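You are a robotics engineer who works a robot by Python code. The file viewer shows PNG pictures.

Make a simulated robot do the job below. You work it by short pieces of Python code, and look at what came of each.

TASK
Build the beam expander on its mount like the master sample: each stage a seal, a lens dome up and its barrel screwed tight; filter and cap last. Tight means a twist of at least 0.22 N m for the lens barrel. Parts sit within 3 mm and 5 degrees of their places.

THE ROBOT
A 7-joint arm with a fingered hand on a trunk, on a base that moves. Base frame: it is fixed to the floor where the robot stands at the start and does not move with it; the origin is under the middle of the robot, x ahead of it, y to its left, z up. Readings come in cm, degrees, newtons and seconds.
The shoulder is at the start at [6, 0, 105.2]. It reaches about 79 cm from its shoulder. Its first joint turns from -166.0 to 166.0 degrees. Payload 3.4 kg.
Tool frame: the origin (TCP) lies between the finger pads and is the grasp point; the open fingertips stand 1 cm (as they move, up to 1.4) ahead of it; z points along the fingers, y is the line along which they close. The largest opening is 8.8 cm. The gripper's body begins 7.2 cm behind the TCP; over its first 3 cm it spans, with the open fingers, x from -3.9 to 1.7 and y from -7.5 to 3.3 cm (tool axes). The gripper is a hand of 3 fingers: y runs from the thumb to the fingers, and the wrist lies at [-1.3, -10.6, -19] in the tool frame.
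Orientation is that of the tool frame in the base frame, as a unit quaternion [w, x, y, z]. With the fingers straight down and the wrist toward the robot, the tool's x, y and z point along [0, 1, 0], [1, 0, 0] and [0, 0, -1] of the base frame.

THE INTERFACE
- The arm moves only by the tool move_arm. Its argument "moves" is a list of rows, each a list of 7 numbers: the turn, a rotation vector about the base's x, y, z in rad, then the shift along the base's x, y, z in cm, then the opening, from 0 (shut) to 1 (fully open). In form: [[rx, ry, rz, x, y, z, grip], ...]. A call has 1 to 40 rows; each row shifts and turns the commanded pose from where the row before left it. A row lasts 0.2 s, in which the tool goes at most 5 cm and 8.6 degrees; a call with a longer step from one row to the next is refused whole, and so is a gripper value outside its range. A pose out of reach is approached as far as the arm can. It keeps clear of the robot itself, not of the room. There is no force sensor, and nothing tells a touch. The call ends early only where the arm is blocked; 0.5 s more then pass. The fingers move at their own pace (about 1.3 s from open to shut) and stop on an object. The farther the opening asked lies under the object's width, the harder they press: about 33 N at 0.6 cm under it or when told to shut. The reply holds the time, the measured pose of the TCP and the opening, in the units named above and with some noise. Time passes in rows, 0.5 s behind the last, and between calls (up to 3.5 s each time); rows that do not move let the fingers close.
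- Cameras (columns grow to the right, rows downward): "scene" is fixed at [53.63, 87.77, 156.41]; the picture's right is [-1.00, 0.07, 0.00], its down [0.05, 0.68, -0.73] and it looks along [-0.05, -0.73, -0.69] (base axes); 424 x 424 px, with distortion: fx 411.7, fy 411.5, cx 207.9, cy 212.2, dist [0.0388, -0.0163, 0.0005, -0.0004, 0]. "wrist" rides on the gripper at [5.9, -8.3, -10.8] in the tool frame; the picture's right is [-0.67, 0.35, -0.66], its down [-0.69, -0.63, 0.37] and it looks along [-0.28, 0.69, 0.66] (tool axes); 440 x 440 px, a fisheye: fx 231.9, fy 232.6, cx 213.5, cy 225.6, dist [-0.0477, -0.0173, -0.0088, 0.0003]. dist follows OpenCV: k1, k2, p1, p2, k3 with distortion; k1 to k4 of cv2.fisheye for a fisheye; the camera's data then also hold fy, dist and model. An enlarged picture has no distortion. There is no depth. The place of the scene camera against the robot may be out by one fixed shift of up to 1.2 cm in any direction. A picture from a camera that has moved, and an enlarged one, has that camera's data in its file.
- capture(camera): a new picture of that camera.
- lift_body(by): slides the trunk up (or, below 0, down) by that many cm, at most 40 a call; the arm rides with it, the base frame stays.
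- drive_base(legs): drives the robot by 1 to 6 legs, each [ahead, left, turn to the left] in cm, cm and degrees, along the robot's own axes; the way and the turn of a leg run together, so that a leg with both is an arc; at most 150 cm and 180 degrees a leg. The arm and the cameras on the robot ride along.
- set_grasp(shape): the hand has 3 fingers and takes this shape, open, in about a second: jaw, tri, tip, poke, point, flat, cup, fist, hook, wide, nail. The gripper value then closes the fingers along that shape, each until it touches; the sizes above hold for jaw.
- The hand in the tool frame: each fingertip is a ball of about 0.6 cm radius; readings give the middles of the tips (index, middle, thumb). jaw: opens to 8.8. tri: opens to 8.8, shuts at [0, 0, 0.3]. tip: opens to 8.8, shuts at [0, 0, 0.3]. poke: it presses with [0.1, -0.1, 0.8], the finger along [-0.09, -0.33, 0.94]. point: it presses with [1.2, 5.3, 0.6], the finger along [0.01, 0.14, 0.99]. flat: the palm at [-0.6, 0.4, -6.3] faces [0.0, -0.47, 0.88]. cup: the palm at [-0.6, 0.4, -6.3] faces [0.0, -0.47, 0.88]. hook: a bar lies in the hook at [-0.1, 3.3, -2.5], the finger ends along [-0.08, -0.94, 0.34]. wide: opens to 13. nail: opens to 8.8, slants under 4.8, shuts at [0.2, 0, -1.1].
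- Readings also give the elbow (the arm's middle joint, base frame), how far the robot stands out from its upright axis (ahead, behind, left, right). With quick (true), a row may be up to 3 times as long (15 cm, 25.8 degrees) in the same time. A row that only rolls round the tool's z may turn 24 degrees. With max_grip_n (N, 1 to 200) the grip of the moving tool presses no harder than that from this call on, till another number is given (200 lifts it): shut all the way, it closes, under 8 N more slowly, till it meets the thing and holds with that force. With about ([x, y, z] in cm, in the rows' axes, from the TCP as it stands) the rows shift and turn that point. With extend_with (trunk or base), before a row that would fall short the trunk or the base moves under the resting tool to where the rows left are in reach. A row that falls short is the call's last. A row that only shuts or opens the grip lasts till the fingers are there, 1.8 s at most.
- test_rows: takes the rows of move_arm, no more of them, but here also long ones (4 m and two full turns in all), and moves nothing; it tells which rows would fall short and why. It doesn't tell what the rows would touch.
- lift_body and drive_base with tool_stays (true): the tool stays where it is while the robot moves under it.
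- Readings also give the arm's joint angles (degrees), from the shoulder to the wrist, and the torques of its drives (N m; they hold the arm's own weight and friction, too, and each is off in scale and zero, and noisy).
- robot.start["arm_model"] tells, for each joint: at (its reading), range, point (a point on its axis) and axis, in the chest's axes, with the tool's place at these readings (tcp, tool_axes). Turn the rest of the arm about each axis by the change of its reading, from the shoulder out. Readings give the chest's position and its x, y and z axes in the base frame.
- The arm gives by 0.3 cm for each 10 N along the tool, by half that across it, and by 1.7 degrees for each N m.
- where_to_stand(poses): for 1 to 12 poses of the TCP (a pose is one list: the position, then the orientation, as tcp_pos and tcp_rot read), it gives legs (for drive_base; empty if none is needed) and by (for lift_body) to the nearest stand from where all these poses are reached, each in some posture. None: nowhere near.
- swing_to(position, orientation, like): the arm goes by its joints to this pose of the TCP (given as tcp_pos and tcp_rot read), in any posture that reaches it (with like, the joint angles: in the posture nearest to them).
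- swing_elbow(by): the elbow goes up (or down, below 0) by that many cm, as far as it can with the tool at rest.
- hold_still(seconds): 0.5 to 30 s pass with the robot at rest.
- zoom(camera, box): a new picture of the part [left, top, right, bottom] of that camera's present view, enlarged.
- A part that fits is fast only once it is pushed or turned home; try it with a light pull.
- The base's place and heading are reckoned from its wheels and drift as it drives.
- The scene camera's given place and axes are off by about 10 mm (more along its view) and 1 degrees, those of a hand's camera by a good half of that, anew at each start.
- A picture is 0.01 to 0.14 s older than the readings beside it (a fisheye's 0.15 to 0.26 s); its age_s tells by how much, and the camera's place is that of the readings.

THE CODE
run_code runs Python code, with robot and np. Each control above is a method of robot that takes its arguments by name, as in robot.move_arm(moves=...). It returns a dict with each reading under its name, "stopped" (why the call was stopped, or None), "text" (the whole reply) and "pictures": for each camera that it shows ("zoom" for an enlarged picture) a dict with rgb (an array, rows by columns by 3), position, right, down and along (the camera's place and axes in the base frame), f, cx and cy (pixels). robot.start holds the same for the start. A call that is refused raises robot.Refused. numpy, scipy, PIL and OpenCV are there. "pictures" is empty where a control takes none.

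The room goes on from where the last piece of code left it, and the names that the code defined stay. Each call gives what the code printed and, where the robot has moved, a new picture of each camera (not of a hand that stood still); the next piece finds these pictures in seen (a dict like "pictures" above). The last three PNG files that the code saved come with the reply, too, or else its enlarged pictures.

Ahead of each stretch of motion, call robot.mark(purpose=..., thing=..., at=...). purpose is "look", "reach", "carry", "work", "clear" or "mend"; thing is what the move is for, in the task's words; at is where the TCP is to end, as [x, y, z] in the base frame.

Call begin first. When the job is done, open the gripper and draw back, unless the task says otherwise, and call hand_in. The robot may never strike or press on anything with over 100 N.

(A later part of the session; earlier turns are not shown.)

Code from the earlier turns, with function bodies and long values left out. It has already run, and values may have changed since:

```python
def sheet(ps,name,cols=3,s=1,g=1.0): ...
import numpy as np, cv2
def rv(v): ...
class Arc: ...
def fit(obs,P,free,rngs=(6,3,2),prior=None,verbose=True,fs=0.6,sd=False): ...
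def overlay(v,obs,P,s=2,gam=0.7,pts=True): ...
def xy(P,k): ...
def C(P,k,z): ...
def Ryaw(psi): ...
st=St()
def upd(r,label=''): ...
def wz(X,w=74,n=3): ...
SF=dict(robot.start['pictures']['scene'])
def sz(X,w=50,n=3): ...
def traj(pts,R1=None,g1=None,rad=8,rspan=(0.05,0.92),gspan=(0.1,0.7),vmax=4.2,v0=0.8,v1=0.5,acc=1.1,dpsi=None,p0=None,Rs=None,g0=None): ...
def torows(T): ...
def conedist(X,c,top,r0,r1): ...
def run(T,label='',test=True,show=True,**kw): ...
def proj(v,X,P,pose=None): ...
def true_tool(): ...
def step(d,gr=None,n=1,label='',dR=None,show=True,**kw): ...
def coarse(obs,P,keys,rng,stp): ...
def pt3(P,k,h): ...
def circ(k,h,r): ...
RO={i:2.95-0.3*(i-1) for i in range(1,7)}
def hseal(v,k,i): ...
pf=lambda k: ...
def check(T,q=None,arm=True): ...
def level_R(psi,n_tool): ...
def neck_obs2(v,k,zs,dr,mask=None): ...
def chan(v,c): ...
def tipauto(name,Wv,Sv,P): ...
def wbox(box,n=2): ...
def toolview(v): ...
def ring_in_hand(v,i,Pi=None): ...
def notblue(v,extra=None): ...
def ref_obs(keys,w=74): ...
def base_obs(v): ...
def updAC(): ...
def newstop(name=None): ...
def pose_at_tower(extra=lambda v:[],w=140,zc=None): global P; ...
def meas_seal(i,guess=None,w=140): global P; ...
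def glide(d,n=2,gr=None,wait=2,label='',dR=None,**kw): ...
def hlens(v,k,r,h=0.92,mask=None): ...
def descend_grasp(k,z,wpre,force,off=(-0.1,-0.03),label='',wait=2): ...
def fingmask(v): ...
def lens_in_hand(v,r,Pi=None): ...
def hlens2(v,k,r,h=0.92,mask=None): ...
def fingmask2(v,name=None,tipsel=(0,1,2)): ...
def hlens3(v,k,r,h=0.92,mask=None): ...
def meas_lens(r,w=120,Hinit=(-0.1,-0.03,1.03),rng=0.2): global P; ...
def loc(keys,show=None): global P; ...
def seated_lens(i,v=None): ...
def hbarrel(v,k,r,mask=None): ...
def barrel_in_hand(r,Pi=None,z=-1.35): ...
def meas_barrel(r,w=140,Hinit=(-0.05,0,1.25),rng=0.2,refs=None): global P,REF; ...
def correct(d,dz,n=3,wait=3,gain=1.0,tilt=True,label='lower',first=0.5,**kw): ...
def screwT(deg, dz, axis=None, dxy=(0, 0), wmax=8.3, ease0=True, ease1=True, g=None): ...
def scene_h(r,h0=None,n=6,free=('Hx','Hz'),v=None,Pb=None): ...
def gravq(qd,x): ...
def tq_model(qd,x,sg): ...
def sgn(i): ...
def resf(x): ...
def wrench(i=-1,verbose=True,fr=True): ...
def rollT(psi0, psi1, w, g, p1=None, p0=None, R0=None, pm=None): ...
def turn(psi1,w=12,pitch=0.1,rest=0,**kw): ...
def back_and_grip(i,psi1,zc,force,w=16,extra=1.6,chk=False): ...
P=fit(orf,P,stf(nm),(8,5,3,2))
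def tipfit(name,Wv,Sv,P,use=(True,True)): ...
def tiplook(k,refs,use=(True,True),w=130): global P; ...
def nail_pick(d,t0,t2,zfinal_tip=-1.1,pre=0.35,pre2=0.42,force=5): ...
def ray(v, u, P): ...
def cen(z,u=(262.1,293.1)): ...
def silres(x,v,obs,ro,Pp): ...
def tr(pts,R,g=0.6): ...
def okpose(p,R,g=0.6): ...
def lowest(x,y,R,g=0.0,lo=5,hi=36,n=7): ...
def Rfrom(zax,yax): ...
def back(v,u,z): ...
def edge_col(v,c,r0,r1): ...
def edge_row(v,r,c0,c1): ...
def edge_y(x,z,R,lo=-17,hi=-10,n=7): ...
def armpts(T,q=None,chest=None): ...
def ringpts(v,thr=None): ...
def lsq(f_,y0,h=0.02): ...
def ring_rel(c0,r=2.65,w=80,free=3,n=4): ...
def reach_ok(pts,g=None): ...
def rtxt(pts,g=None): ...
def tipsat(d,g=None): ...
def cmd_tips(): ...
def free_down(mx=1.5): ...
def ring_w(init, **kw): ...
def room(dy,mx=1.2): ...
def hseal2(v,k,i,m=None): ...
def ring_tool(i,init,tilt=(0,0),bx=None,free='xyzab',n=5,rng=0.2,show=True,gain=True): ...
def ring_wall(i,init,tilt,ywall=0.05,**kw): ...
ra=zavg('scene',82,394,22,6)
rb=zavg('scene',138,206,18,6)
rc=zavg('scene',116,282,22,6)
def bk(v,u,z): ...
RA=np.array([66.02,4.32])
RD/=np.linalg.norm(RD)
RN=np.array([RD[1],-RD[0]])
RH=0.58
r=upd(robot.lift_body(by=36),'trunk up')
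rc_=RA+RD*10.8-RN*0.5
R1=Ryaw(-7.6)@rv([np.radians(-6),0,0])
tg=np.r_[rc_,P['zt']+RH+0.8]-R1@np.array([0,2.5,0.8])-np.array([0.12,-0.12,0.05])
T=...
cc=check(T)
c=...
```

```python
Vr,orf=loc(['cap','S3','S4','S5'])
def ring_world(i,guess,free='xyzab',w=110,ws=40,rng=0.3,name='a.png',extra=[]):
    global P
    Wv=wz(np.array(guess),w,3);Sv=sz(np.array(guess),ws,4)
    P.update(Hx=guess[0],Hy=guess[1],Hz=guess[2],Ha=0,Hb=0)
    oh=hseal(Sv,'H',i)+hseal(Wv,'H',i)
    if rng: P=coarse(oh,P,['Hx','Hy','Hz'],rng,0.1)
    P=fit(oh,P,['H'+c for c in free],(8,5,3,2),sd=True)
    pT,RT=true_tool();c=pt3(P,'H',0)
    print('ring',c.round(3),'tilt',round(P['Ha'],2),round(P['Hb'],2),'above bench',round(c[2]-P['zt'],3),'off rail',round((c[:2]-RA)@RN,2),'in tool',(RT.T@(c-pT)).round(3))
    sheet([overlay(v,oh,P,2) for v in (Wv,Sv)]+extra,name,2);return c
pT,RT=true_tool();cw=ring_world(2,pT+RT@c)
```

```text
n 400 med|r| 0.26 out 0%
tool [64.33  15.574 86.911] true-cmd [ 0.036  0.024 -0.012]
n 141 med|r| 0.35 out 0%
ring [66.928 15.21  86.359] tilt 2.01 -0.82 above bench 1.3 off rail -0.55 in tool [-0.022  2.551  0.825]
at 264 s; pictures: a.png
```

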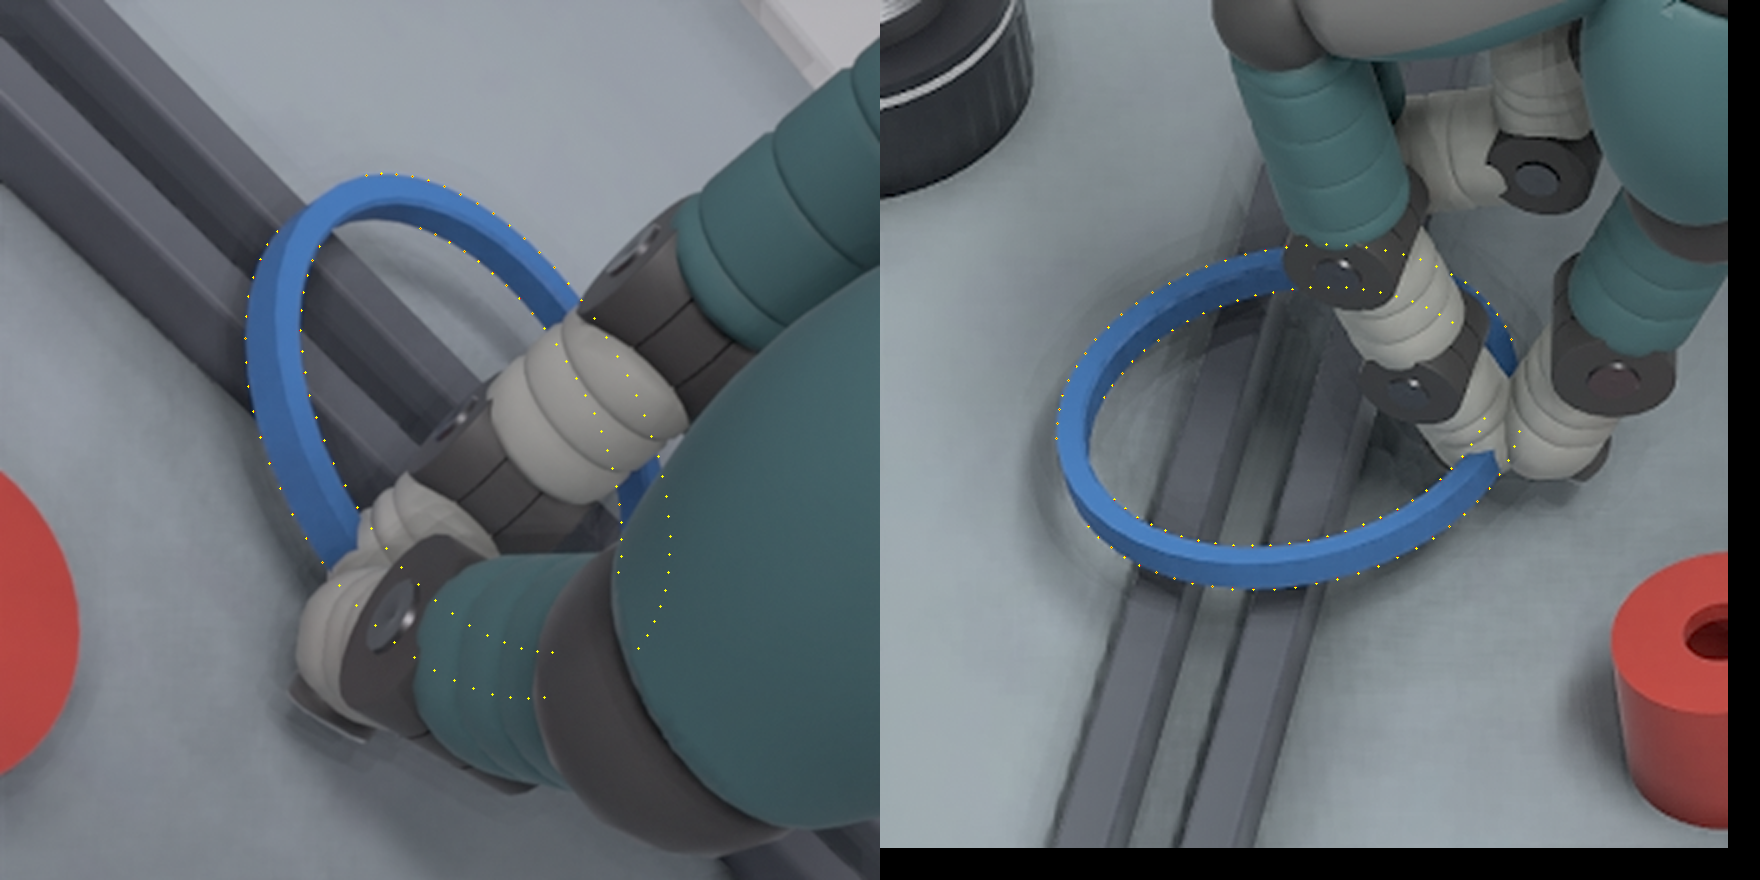

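```python
glide(np.r_[RN*0.12,-0.85],n=3,wait=3,label='onto rail')
Vr,orf=loc(['cap','S3','S4','S5'])
cw=ring_world(2,cw+np.r_[RN*0.12,-0.75],rng=0.2)
```

```text
onto rail t 265.5 tcp [64.46 15.54 86.  ] err [ 0.05  0.01 -0.07] rot err [-0.01  0.07  0.13] w 0.0 tips [[0.21, 0.37, 0.36], [-0.73, -0.2, -4.98], [-0.04, -0.44, 0.2]] q [-5.7, 20.6, 3.7, 113.0, -70.5, 13.0, 81.5] tq [-0.03, -5.41, -0.91, -3.27, -0.19, -0.04, 0.0]
n 400 med|r| 0.25 out 0%
tool [64.562 15.519 86.04 ] true-cmd [ 0.15  -0.015 -0.034]
n 126 med|r| 0.37 out 0%
ring [67.169 15.233 85.942] tilt -7.52 1.45 above bench 0.883 off rail -0.31 in tool [0.058 2.597 0.376]
at 266 s; pictures: scene, wrist, a.png
```

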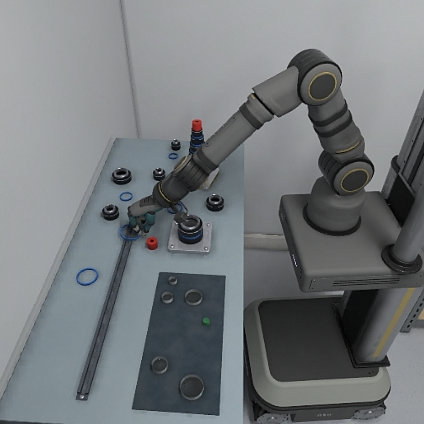

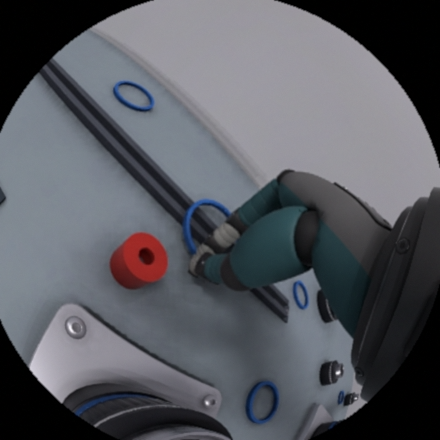

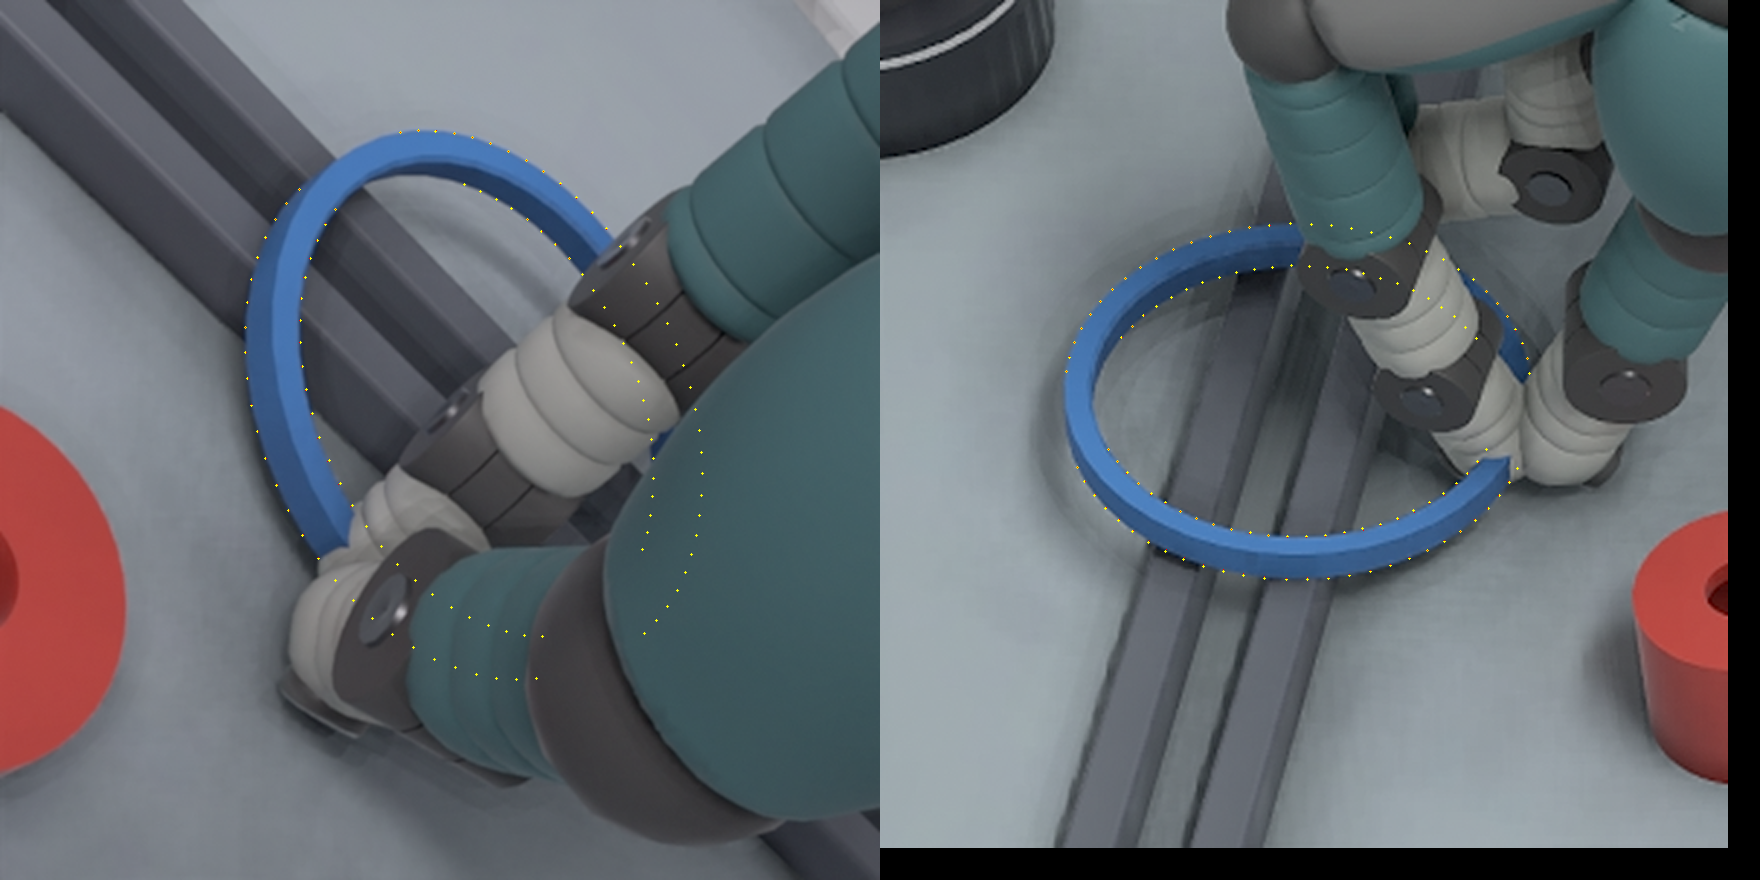

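```python
RH=0.8
p=st.cp.copy();R0=st.cR;g1=1.1/8.8
T=[(p+[0,0,0.15],R0,0.0),(p+[0,0,0.26],R0,0.0),(p+[0,0,0.26],R0,g1),(p+[0,0,0.26],R0,g1)]
R1=Ryaw(-7.6);tg=np.r_[cw[:2]-[0.13,-0.02],P['zt']+RH+0.5+2.2]
T+=traj([p+[0,0,2.2],tg],R1,g1,rad=1.2,rspan=(0.3,0.95),vmax=1.2,v0=0.4,v1=0.3,acc=0.4,p0=p+[0,0,0.26],g0=g1)
run(T,'let go on rail',test=False,max_grip_n=20)
r=upd(robot.set_grasp(shape='jaw'),'jaw');st.g=1;print(st.w,st.tips.tolist())
Vr,orf=loc(['cap','S3','S4','S5'])
cw=ring_world(2,np.r_[cw[:2],P['zt']+RH],rng=0.3)
```

```text
let go on rail t 268.9 tcp [67.08 15.15 88.47] err [ 0.04 -0.1  -0.09] rot err [-0.08  0.09  0.06] w 1.05 tips [[0.15, 1.14, 0.41], [-0.6, -0.26, -3.96], [0.08, -1.18, 0.24]] q [10.1, 25.9, 21.0, 99.2, -42.9, 25.6, 47.6] tq [0.78, -6.66, -0.29, -5.07, -0.24, -0.42, 0.01]
8.01 [[0.41, 4.72, 0.32], [-0.98, 4.47, 0.42], [-0.05, -4.86, 0.15]]
n 400 med|r| 0.32 out 0%
tool [67.181 15.102 88.402] true-cmd [ 0.142 -0.15  -0.157]
n 207 med|r| 0.34 out 0%
ring [67.09  15.219 85.83 ] tilt 0.05 0.2 above bench 0.771 off rail -0.39 in tool [ 0.108 -0.106  2.572]
at 270 s; pictures: scene, wrist, a.png
```

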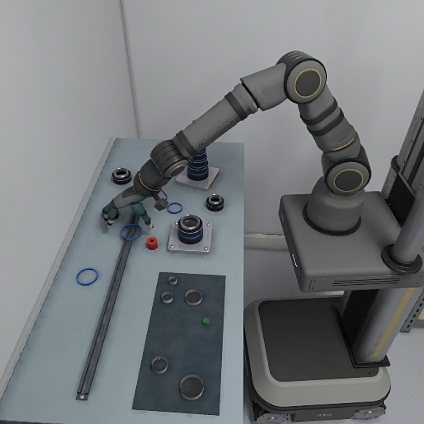

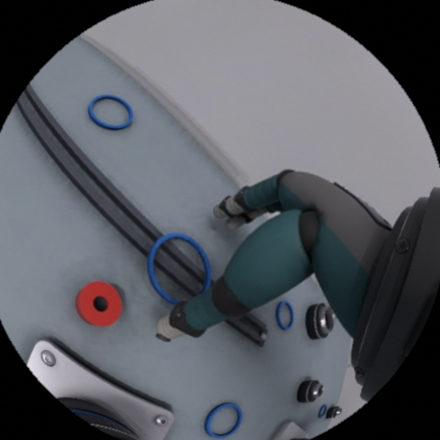

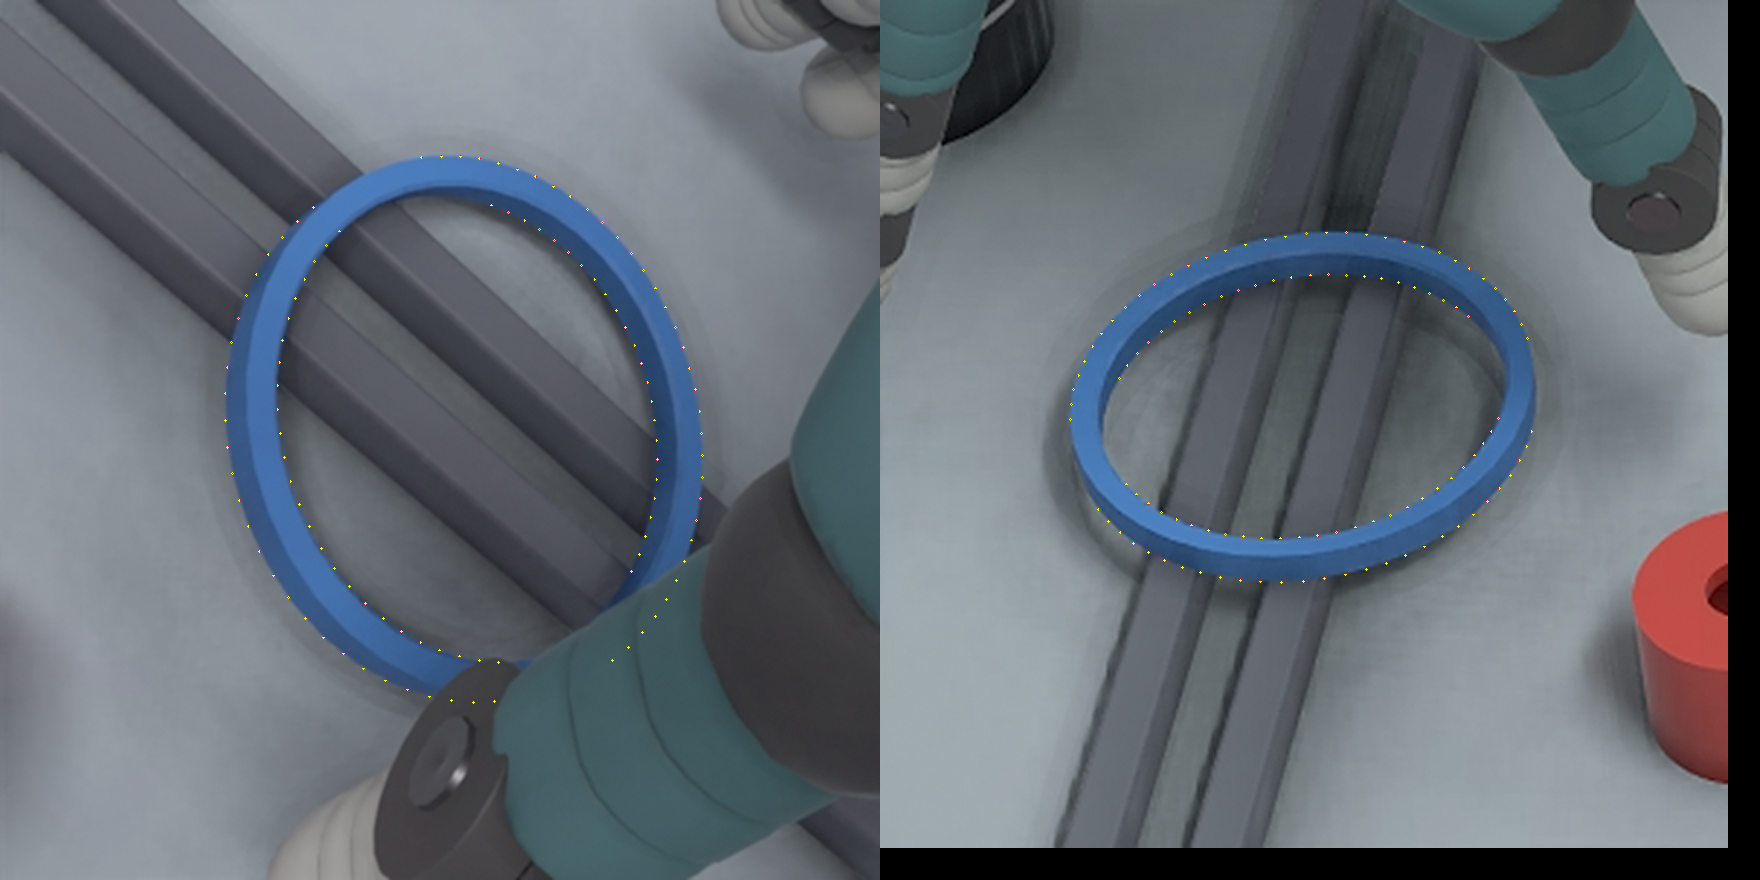

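```python
pT,RT=true_tool()
tg=st.cp+(cw-st.cR@np.array([-0.1,-0.03,0.45])-pT)
T=traj([tg+[0,0,1.0],tg],g1=6.1/8.8,gspan=(-0.1,0.0),rad=1.0,vmax=1.0,v0=0.4,v1=0.2,acc=0.35)
run(T+[T[-1]]*3,'down to seal on rail',test=False)
Vr,orf=loc(['cap','S3','S4','S5'])
cw=ring_world(2,cw,rng=0.1)
```

```text
down to seal on rail t 271.6 tcp [66.98 15.32 86.26] err [-0.01 -0.14 -0.18] rot err [-0.16  0.01  0.06] w 6.11 tips [[0.57, 3.64, 0.35], [-0.88, 3.73, 0.29], [0.04, -3.75, 0.24]] q [7.1, 27.8, 17.6, 100.3, -46.5, 22.6, 52.1] tq [0.45, -6.93, -0.19, -5.38, -0.19, -0.31, -0.03]
n 400 med|r| 0.29 out 0%
tool [67.147 15.261 86.22 ] true-cmd [ 0.156 -0.203 -0.217]
n 174 med|r| 0.33 out 0%
ring [67.247 15.198 85.831] tilt 0.04 0.24 above bench 0.772 off rail -0.23 in tool [-0.049  0.107  0.39 ]
at 272 s; pictures: scene, wrist, a.png
```

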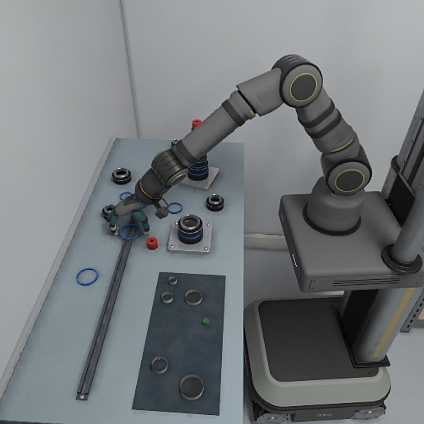

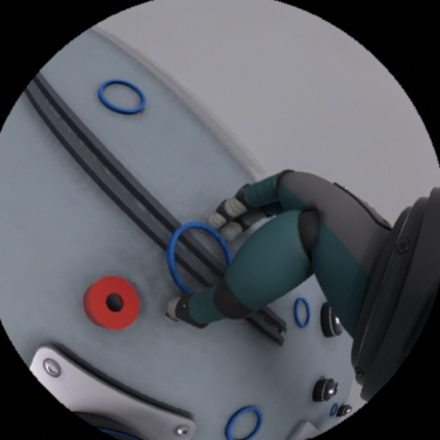

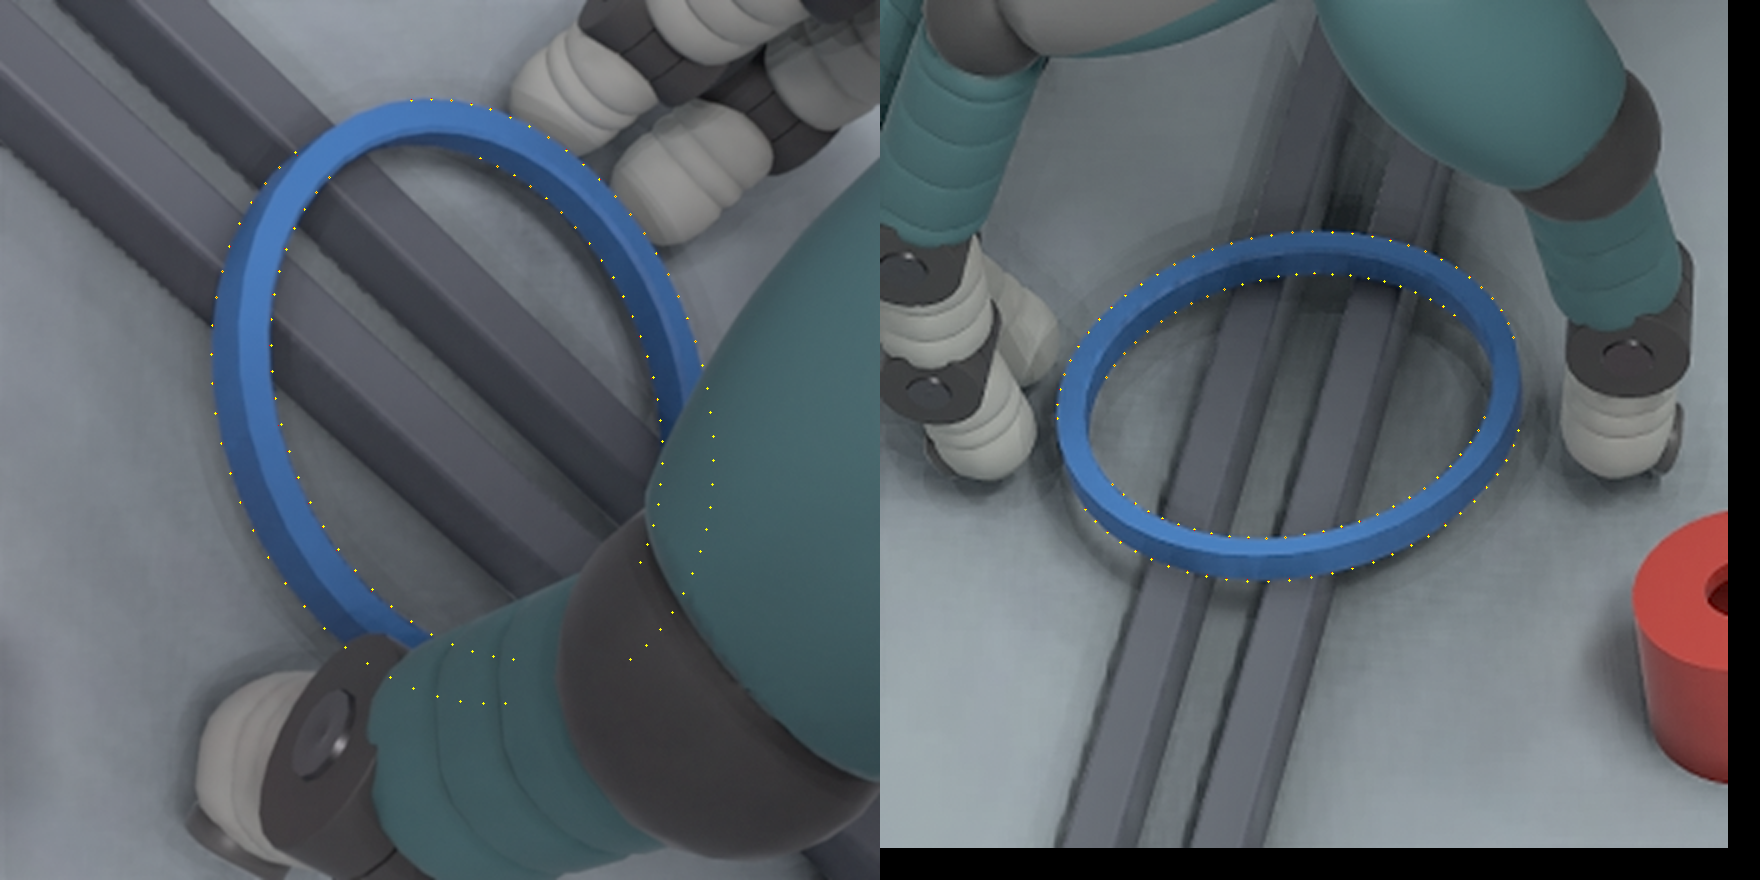

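```python
p=st.cp+np.r_[RN*0.08,0.07]
T=[(p,st.cR,st.g),(p,st.cR,0.0),(p,st.cR,0.0),(p,st.cR,0.0)]+[(p+[0,0,z],st.cR,0.0) for z in (0.15,0.5,0.85,1.0,1.0,1.0,1.0)]
run(T,'grip, lift',test=False,max_grip_n=6)
c=ring_tool(2,[-0.05,0,0.46],bx=[150,205,260,315],gain=False);i1=ring_tool.img
step([0,0,0],None,6,'wait')
c=ring_tool(2,c,bx=[150,205,260,315],gain=False);sheet([i1,ring_tool.img],'a.png',2)
```

```text
grip, lift t 274.3 tcp [67.09 15.28 87.36] err [ 0.02 -0.17 -0.15] rot err [-0.16  0.01  0.06] w 4.71 tips [[0.55, 3.02, 0.43], [-0.9, 2.91, 0.26], [0.01, -3.03, 0.19]] q [8.1, 27.0, 18.9, 99.7, -44.8, 24.0, 50.2] tq [0.4, -6.89, -0.26, -5.29, -0.22, -0.33, 0.0]
ring bottom centre in tool [-0.086  0.087  0.561] tilt 1.45 0.13 -y wall middle [-0.081 -2.414  0.367] sd [0.021, 0.05, 0.062, 0.273, 0.365]
wait t 275.6 tcp [67.08 15.28 87.35] err [ 0.01 -0.17 -0.16] rot err [-0.16  0.01  0.06] w 4.66 tips [[0.53, 3.04, 0.37], [-0.9, 2.91, 0.26], [-0.07, -3.1, 0.24]] q [8.1, 27.0, 18.9, 99.7, -44.8, 24.0, 50.2] tq [0.39, -6.77, -0.12, -5.28, -0.22, -0.32, 0.0]
ring bottom centre in tool [-0.126  0.055  0.528] tilt -1.32 0.44 -y wall middle [-0.13  -2.446  0.348] sd [0.02, 0.046, 0.057, 0.25, 0.343]
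at 276 s; pictures: scene, wrist, a.png
```

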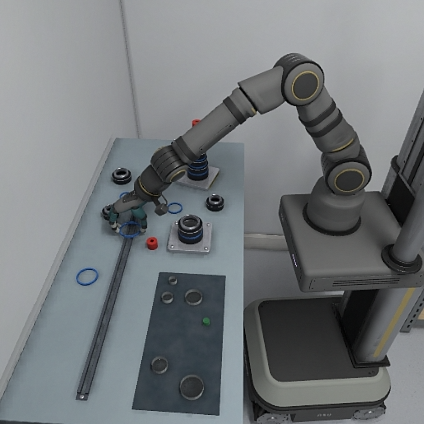

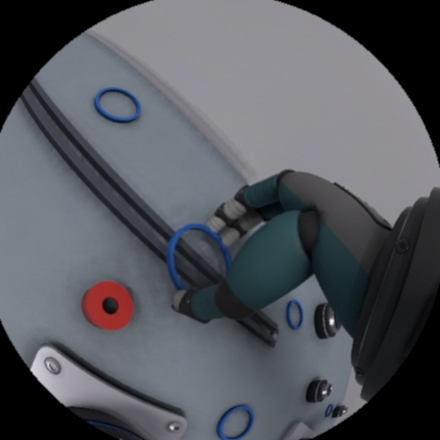

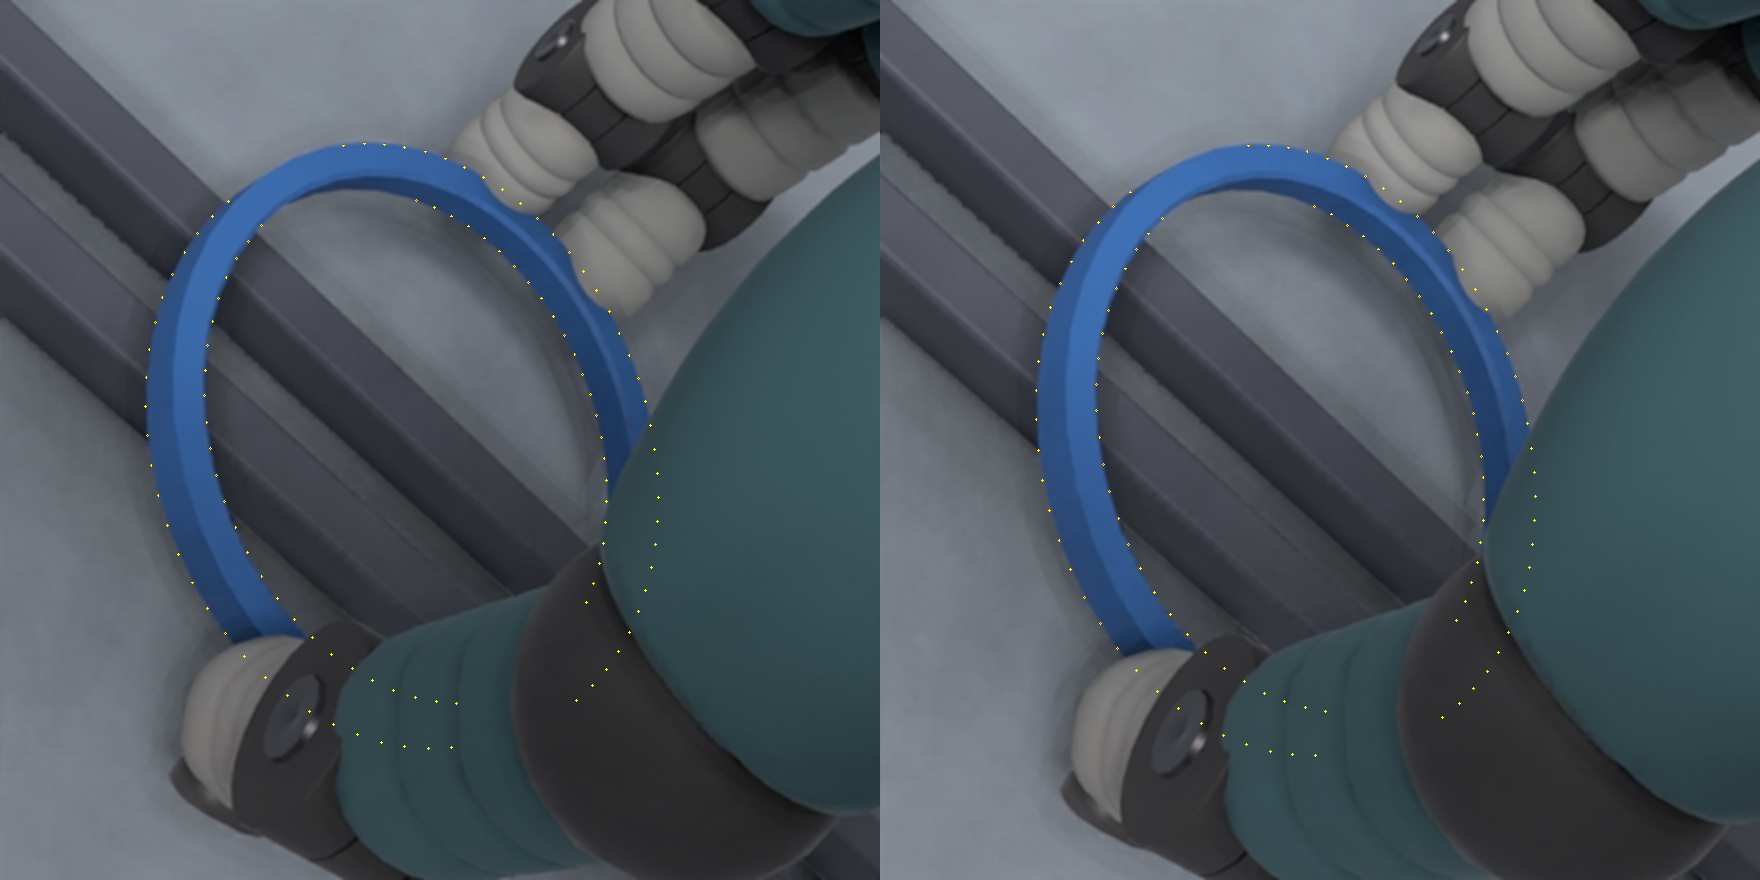

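```python
st.held=2.7;st.tower=91.2
robot.mark(purpose='carry',thing='seal of stage 2',at=[52.57,17.44,91.1])
E=np.array([0.14,-0.12,-0.15])
R1=Ryaw(15);ih=np.array([-0.1,0.03,0.5])
tg=pt3(P,'T',0.85+0.55)-R1@ih-E
T=traj([[st.cp[0],st.cp[1],93.5],tg+[0,0,2.2],tg],R1,None,rad=[8,3],vmax=3.0,acc=0.6,v0=0.4,v1=0.3)
print(len(T),check(T))
run(T+[T[-1]]*3,'over tower')
REF=['L3','L5','L6','cap','B3','S3']
def meas_seal2(i,ih,w=130,rng=0.2):
    global P
    Wv,Sv,ot=pose_at_tower(w=w,zc=P['Tz']+1.0)
    pT,RT=true_tool();gz=pT+RT@np.array(ih)
    P.update(Hx=gz[0],Hy=gz[1],Hz=gz[2],Ha=0,Hb=0)
    oh=hseal(Sv,'H',i)+hseal(Wv,'H',i)
    if rng: P=coarse(oh,P,['Hx','Hy','Hz'],rng,0.1)
    P=fit(oh,P,pf('H'),(8,5,3,2),sd=True)
    d=pt3(P,'H',0)-pt3(P,'T',0.85);st.inhand=RT.T@(pt3(P,'H',0)-pT)
    print('seal bottom from neck top',d,'tilt',round(P['Ha'],2),round(P['Hb'],2),'in tool',st.inhand)
    on=[]
    for v in (Wv,Sv): on+=[Arc(v,circ('T',-0.3,RO[i-1]),-65,65,'ridge')]
    sheet([overlay(v,oh+ot+on,P,2.2) for v in (Wv,Sv)],'a.png',2);meas_seal2.v=(Wv,Sv,on)
    return d
d=meas_seal2(2,ih)
```

```text
11 ({'master': 16.2, 'tower': 0.6, 'wall': 8.8, 'reach': 42.6, 'j6': 21.9, 'elz': 121.5}, {'master': (6, 11), 'wall': (0, 6), 'tower': (6, 14)}, array([ 34., -10.,  39., 132.,  31.,  22., -33.]))
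over tower t 278.5 tcp [52.38 17.25 92.13] err [ 0.01 -0.4  -0.19] rot err [-0.16 -0.02 -0.05] w 3.92 tips [[0.54, 2.68, 0.34], [-0.93, 2.36, 0.38], [-0.04, -2.54, 0.18]] q [31.0, -9.6, 36.2, 131.8, 30.0, 21.5, -33.0] tq [0.47, -2.2, -1.19, -5.78, 0.02, -0.32, 0.06]
tool [52.415 17.456 92.177] true-cmd [ 0.04  -0.19  -0.139] tilt [-0.092 -0.049 -0.111]
n 26 med|r| 0.23 out 15%
seal bottom from neck top [-0.182  0.409  0.349] tilt 5.24 -11.39 in tool [0.385 0.073 0.712]
at 279 s; pictures: scene, wrist, a.png
```

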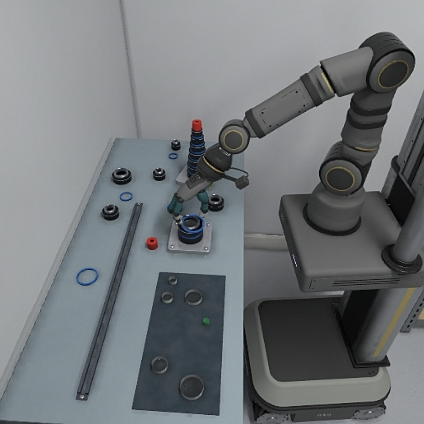

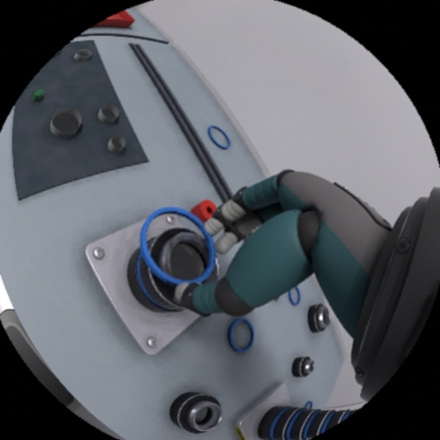

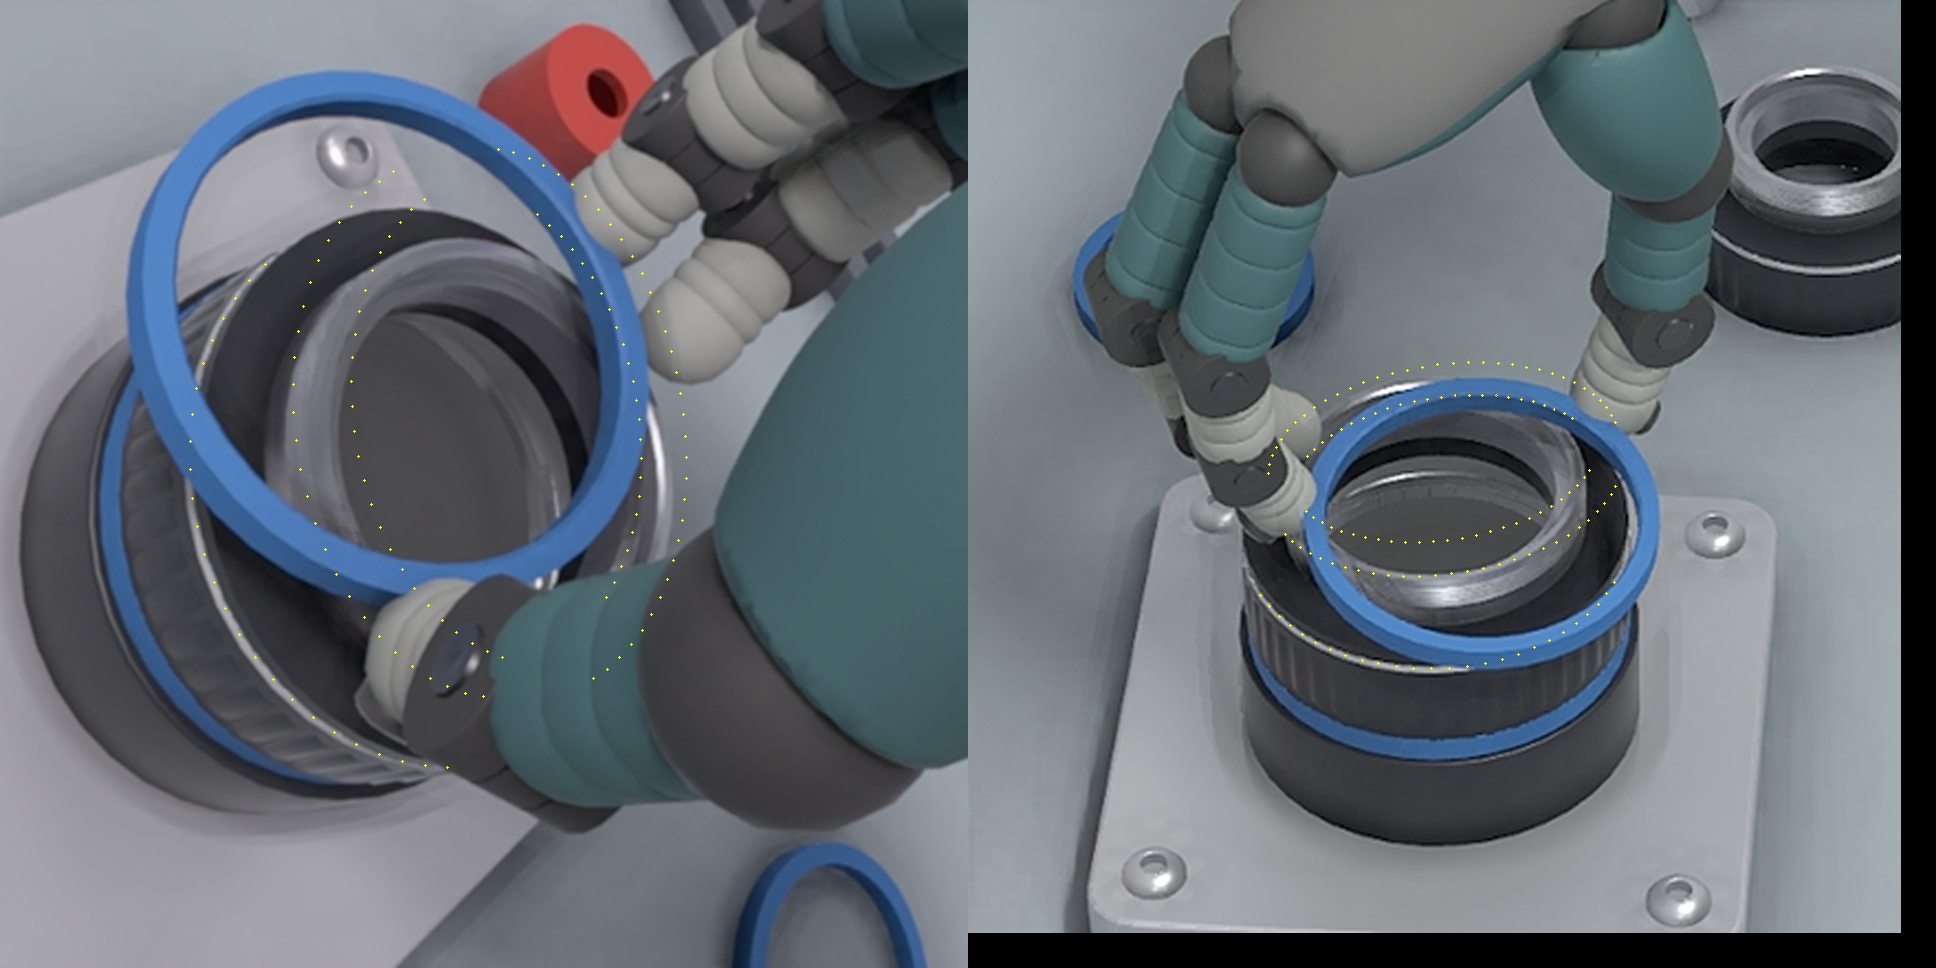

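```python
W0,S0,_=meas_seal2.v
d=meas_seal2(2,[1.75,0.0,0.5],rng=0.4)
W1,S1_,_=meas_seal2.v
print(np.abs(W0['rgb']-W1['rgb']).mean(),W0['box'],W1['box'],st.tips.tolist())
print(robot.test_rows(moves=[[0,0,0,0,0,0,0]])['text'])
```

```text
tool [52.415 17.456 92.177] true-cmd [ 0.04  -0.19  -0.139] tilt [-0.091 -0.049 -0.111]
n 205 med|r| 0.41 out 0%
seal bottom from neck top [-0.677  1.7    0.465] tilt -0.63 6.8 in tool [ 1.76  -0.073  0.594]
2.2029855 [130, 198, 260, 328] [130, 198, 260, 328] [[0.54, 2.68, 0.34], [-0.93, 2.36, 0.38], [-0.04, -2.54, 0.18]]
every row is in reach
fingertips at the last pose, as now bent (base frame): [[54.9, 18.6, 91.9], [54.9, 17.1, 91.9], [50.0, 16.8, 92.0]]
at 279 s; pictures: scene, wrist, a.png
```

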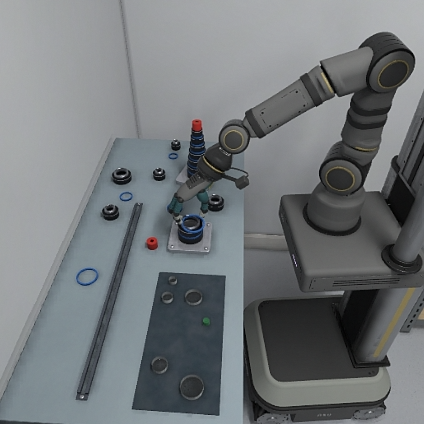

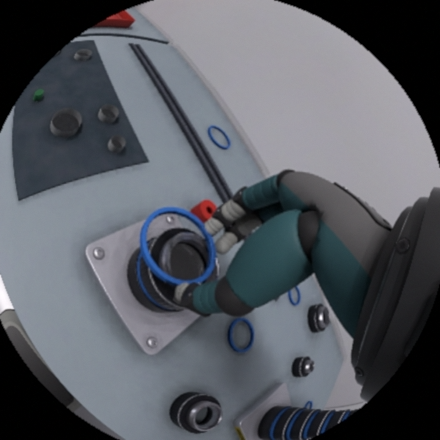

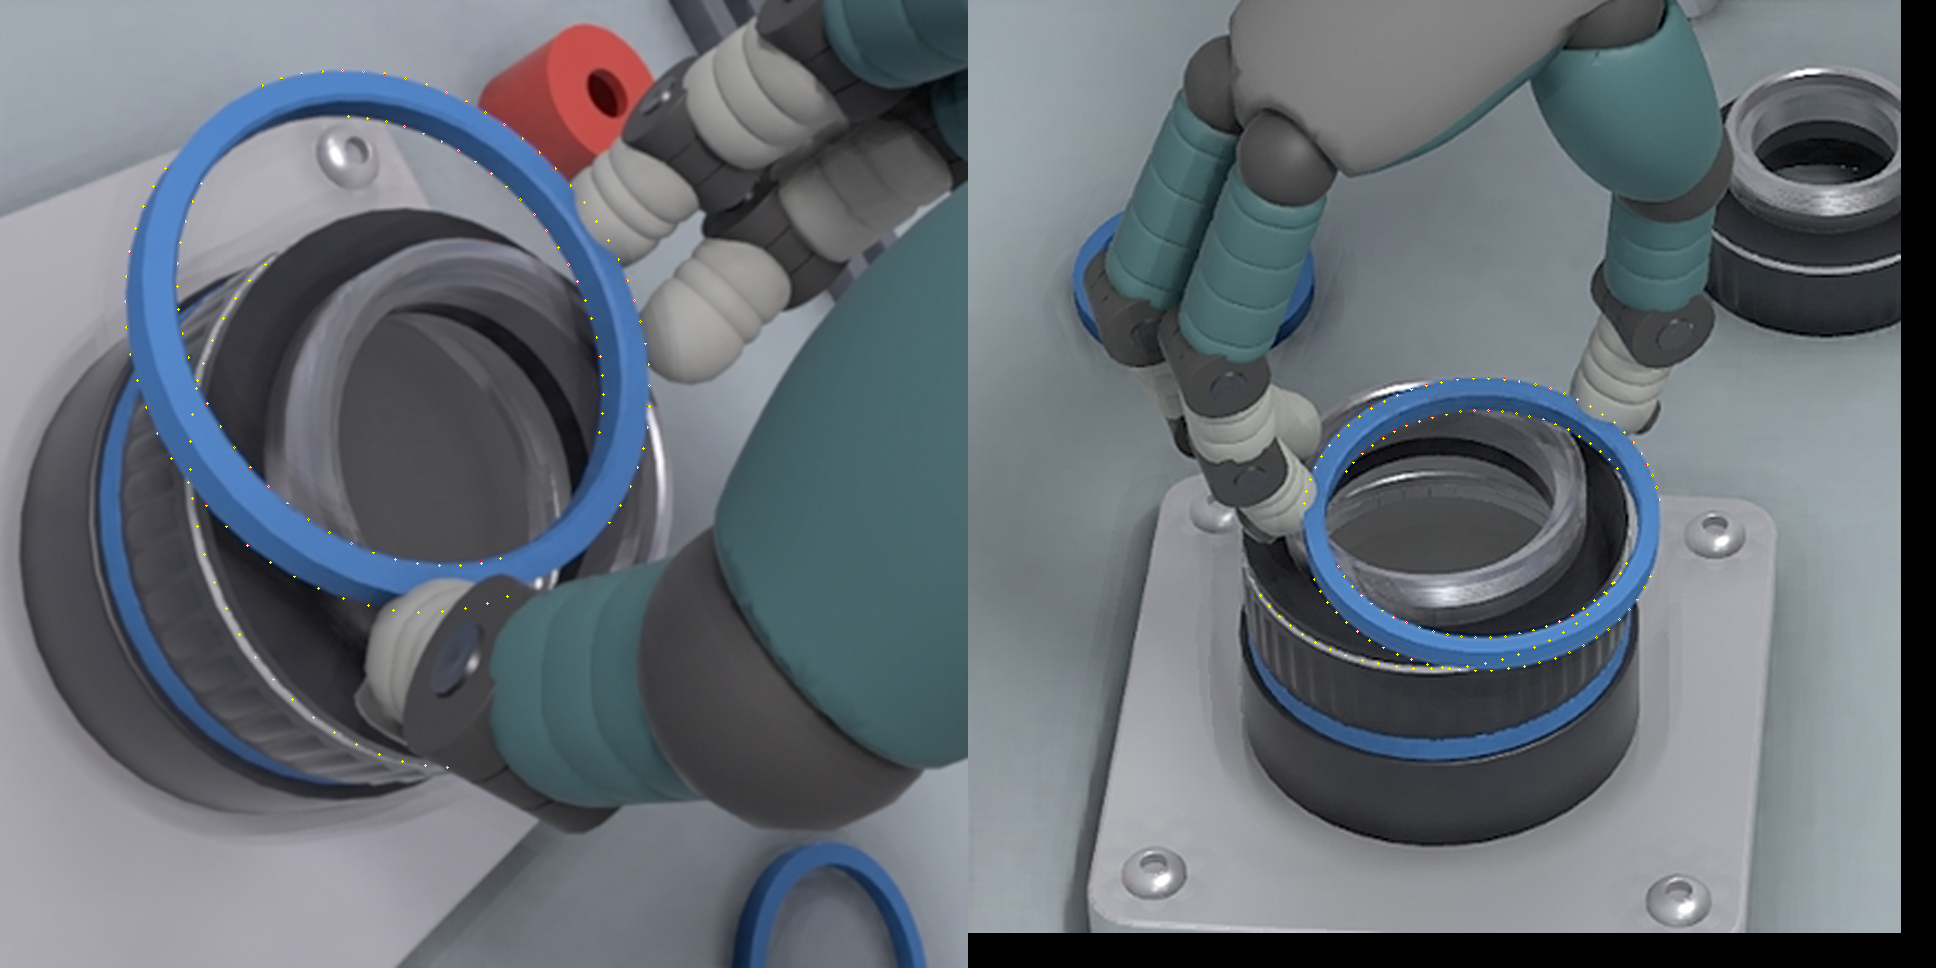

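```python
for k in range(3):
    a=robot.capture(camera='wrist');b_=robot.capture(camera='scene');print({k:v for k,v in a['pictures']['wrist'].items() if k in('age_s',)},{k:v for k,v in b_['pictures']['scene'].items() if k in('age_s',)},a.get('time'))
pT,RT=true_tool()
for v in (W1,S1_):
    Q=fit(hseal(v,'H',2),dict(P),pf('H'),(5,3,2),sd=True)
    print(v['cam'],v.get('age_s'),(RT.T@(pt3(Q,'H',0)-pT)).round(3),round(Q['Ha'],2),round(Q['Hb'],2),{k:round(x,2) for k,x in Q['_sd'].items()})
Q=dict(P);Q['Hz']=P['Hz']
Q=fit(hseal(S1_,'H',2),Q,['Hx','Hy','Ha','Hb'],(5,3,2));print((RT.T@(pt3(Q,'H',0)-pT)).round(3),round(Q['Ha'],2),round(Q['Hb'],2))
```

```text
{'age_s': 0.223} {'age_s': 0.042} None
{'age_s': 0.223} {'age_s': 0.042} None
{'age_s': 0.223} {'age_s': 0.042} None
n 99 med|r| 0.19 out 0%
wrist 0.223 [ 1.748 -0.021  0.667] -1.1 6.98 {'Hx': 0.02, 'Hy': 0.0, 'Hz': 0.03, 'Ha': 0.25, 'Hb': 0.21}
n 104 med|r| 0.21 out 0%
scene 0.042 [ 1.567 -0.122  0.774] -1.72 7.09 {'Hx': 0.01, 'Hy': 0.23, 'Hz': 0.22, 'Ha': 0.3, 'Hb': 0.35}
n 104 med|r| 0.22 out 0%
[ 1.747 -0.068  0.594] -1.75 6.83
at 279 s; pictures: none, as the robot has not moved
```

```python
P['Hb']=6.9;P['Ha']=-1.0
correct(d,0.17-d[2],n=4,wait=2,first=0.75,label='centre')
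d=meas_seal2(2,st.inhand,rng=0.3)
```

```text
centre t 279.9 tcp [53.25 15.55 91.64] err [ 0.19 -0.32 -0.17] rot err [-0.17  0.05  0.07] w 3.97 tips [[0.54, 2.68, 0.34], [-0.93, 2.36, 0.38], [-0.11, -2.6, 0.21]] q [28.5, -4.9, 26.6, 130.4, 45.1, 25.0, -50.7] tq [0.93, -2.78, -0.93, -5.65, 0.1, -0.12, 0.01]
tool [53.222 15.734 91.701] true-cmd [ 0.16  -0.14  -0.108] tilt [-0.13  -0.398 -0.094]
n 184 med|r| 0.72 out 20%
seal bottom from neck top [0.099 0.006 0.247] tilt -0.9 0.51 in tool [ 1.742 -0.103  0.543]
at 280 s; pictures: scene, wrist, a.png
```

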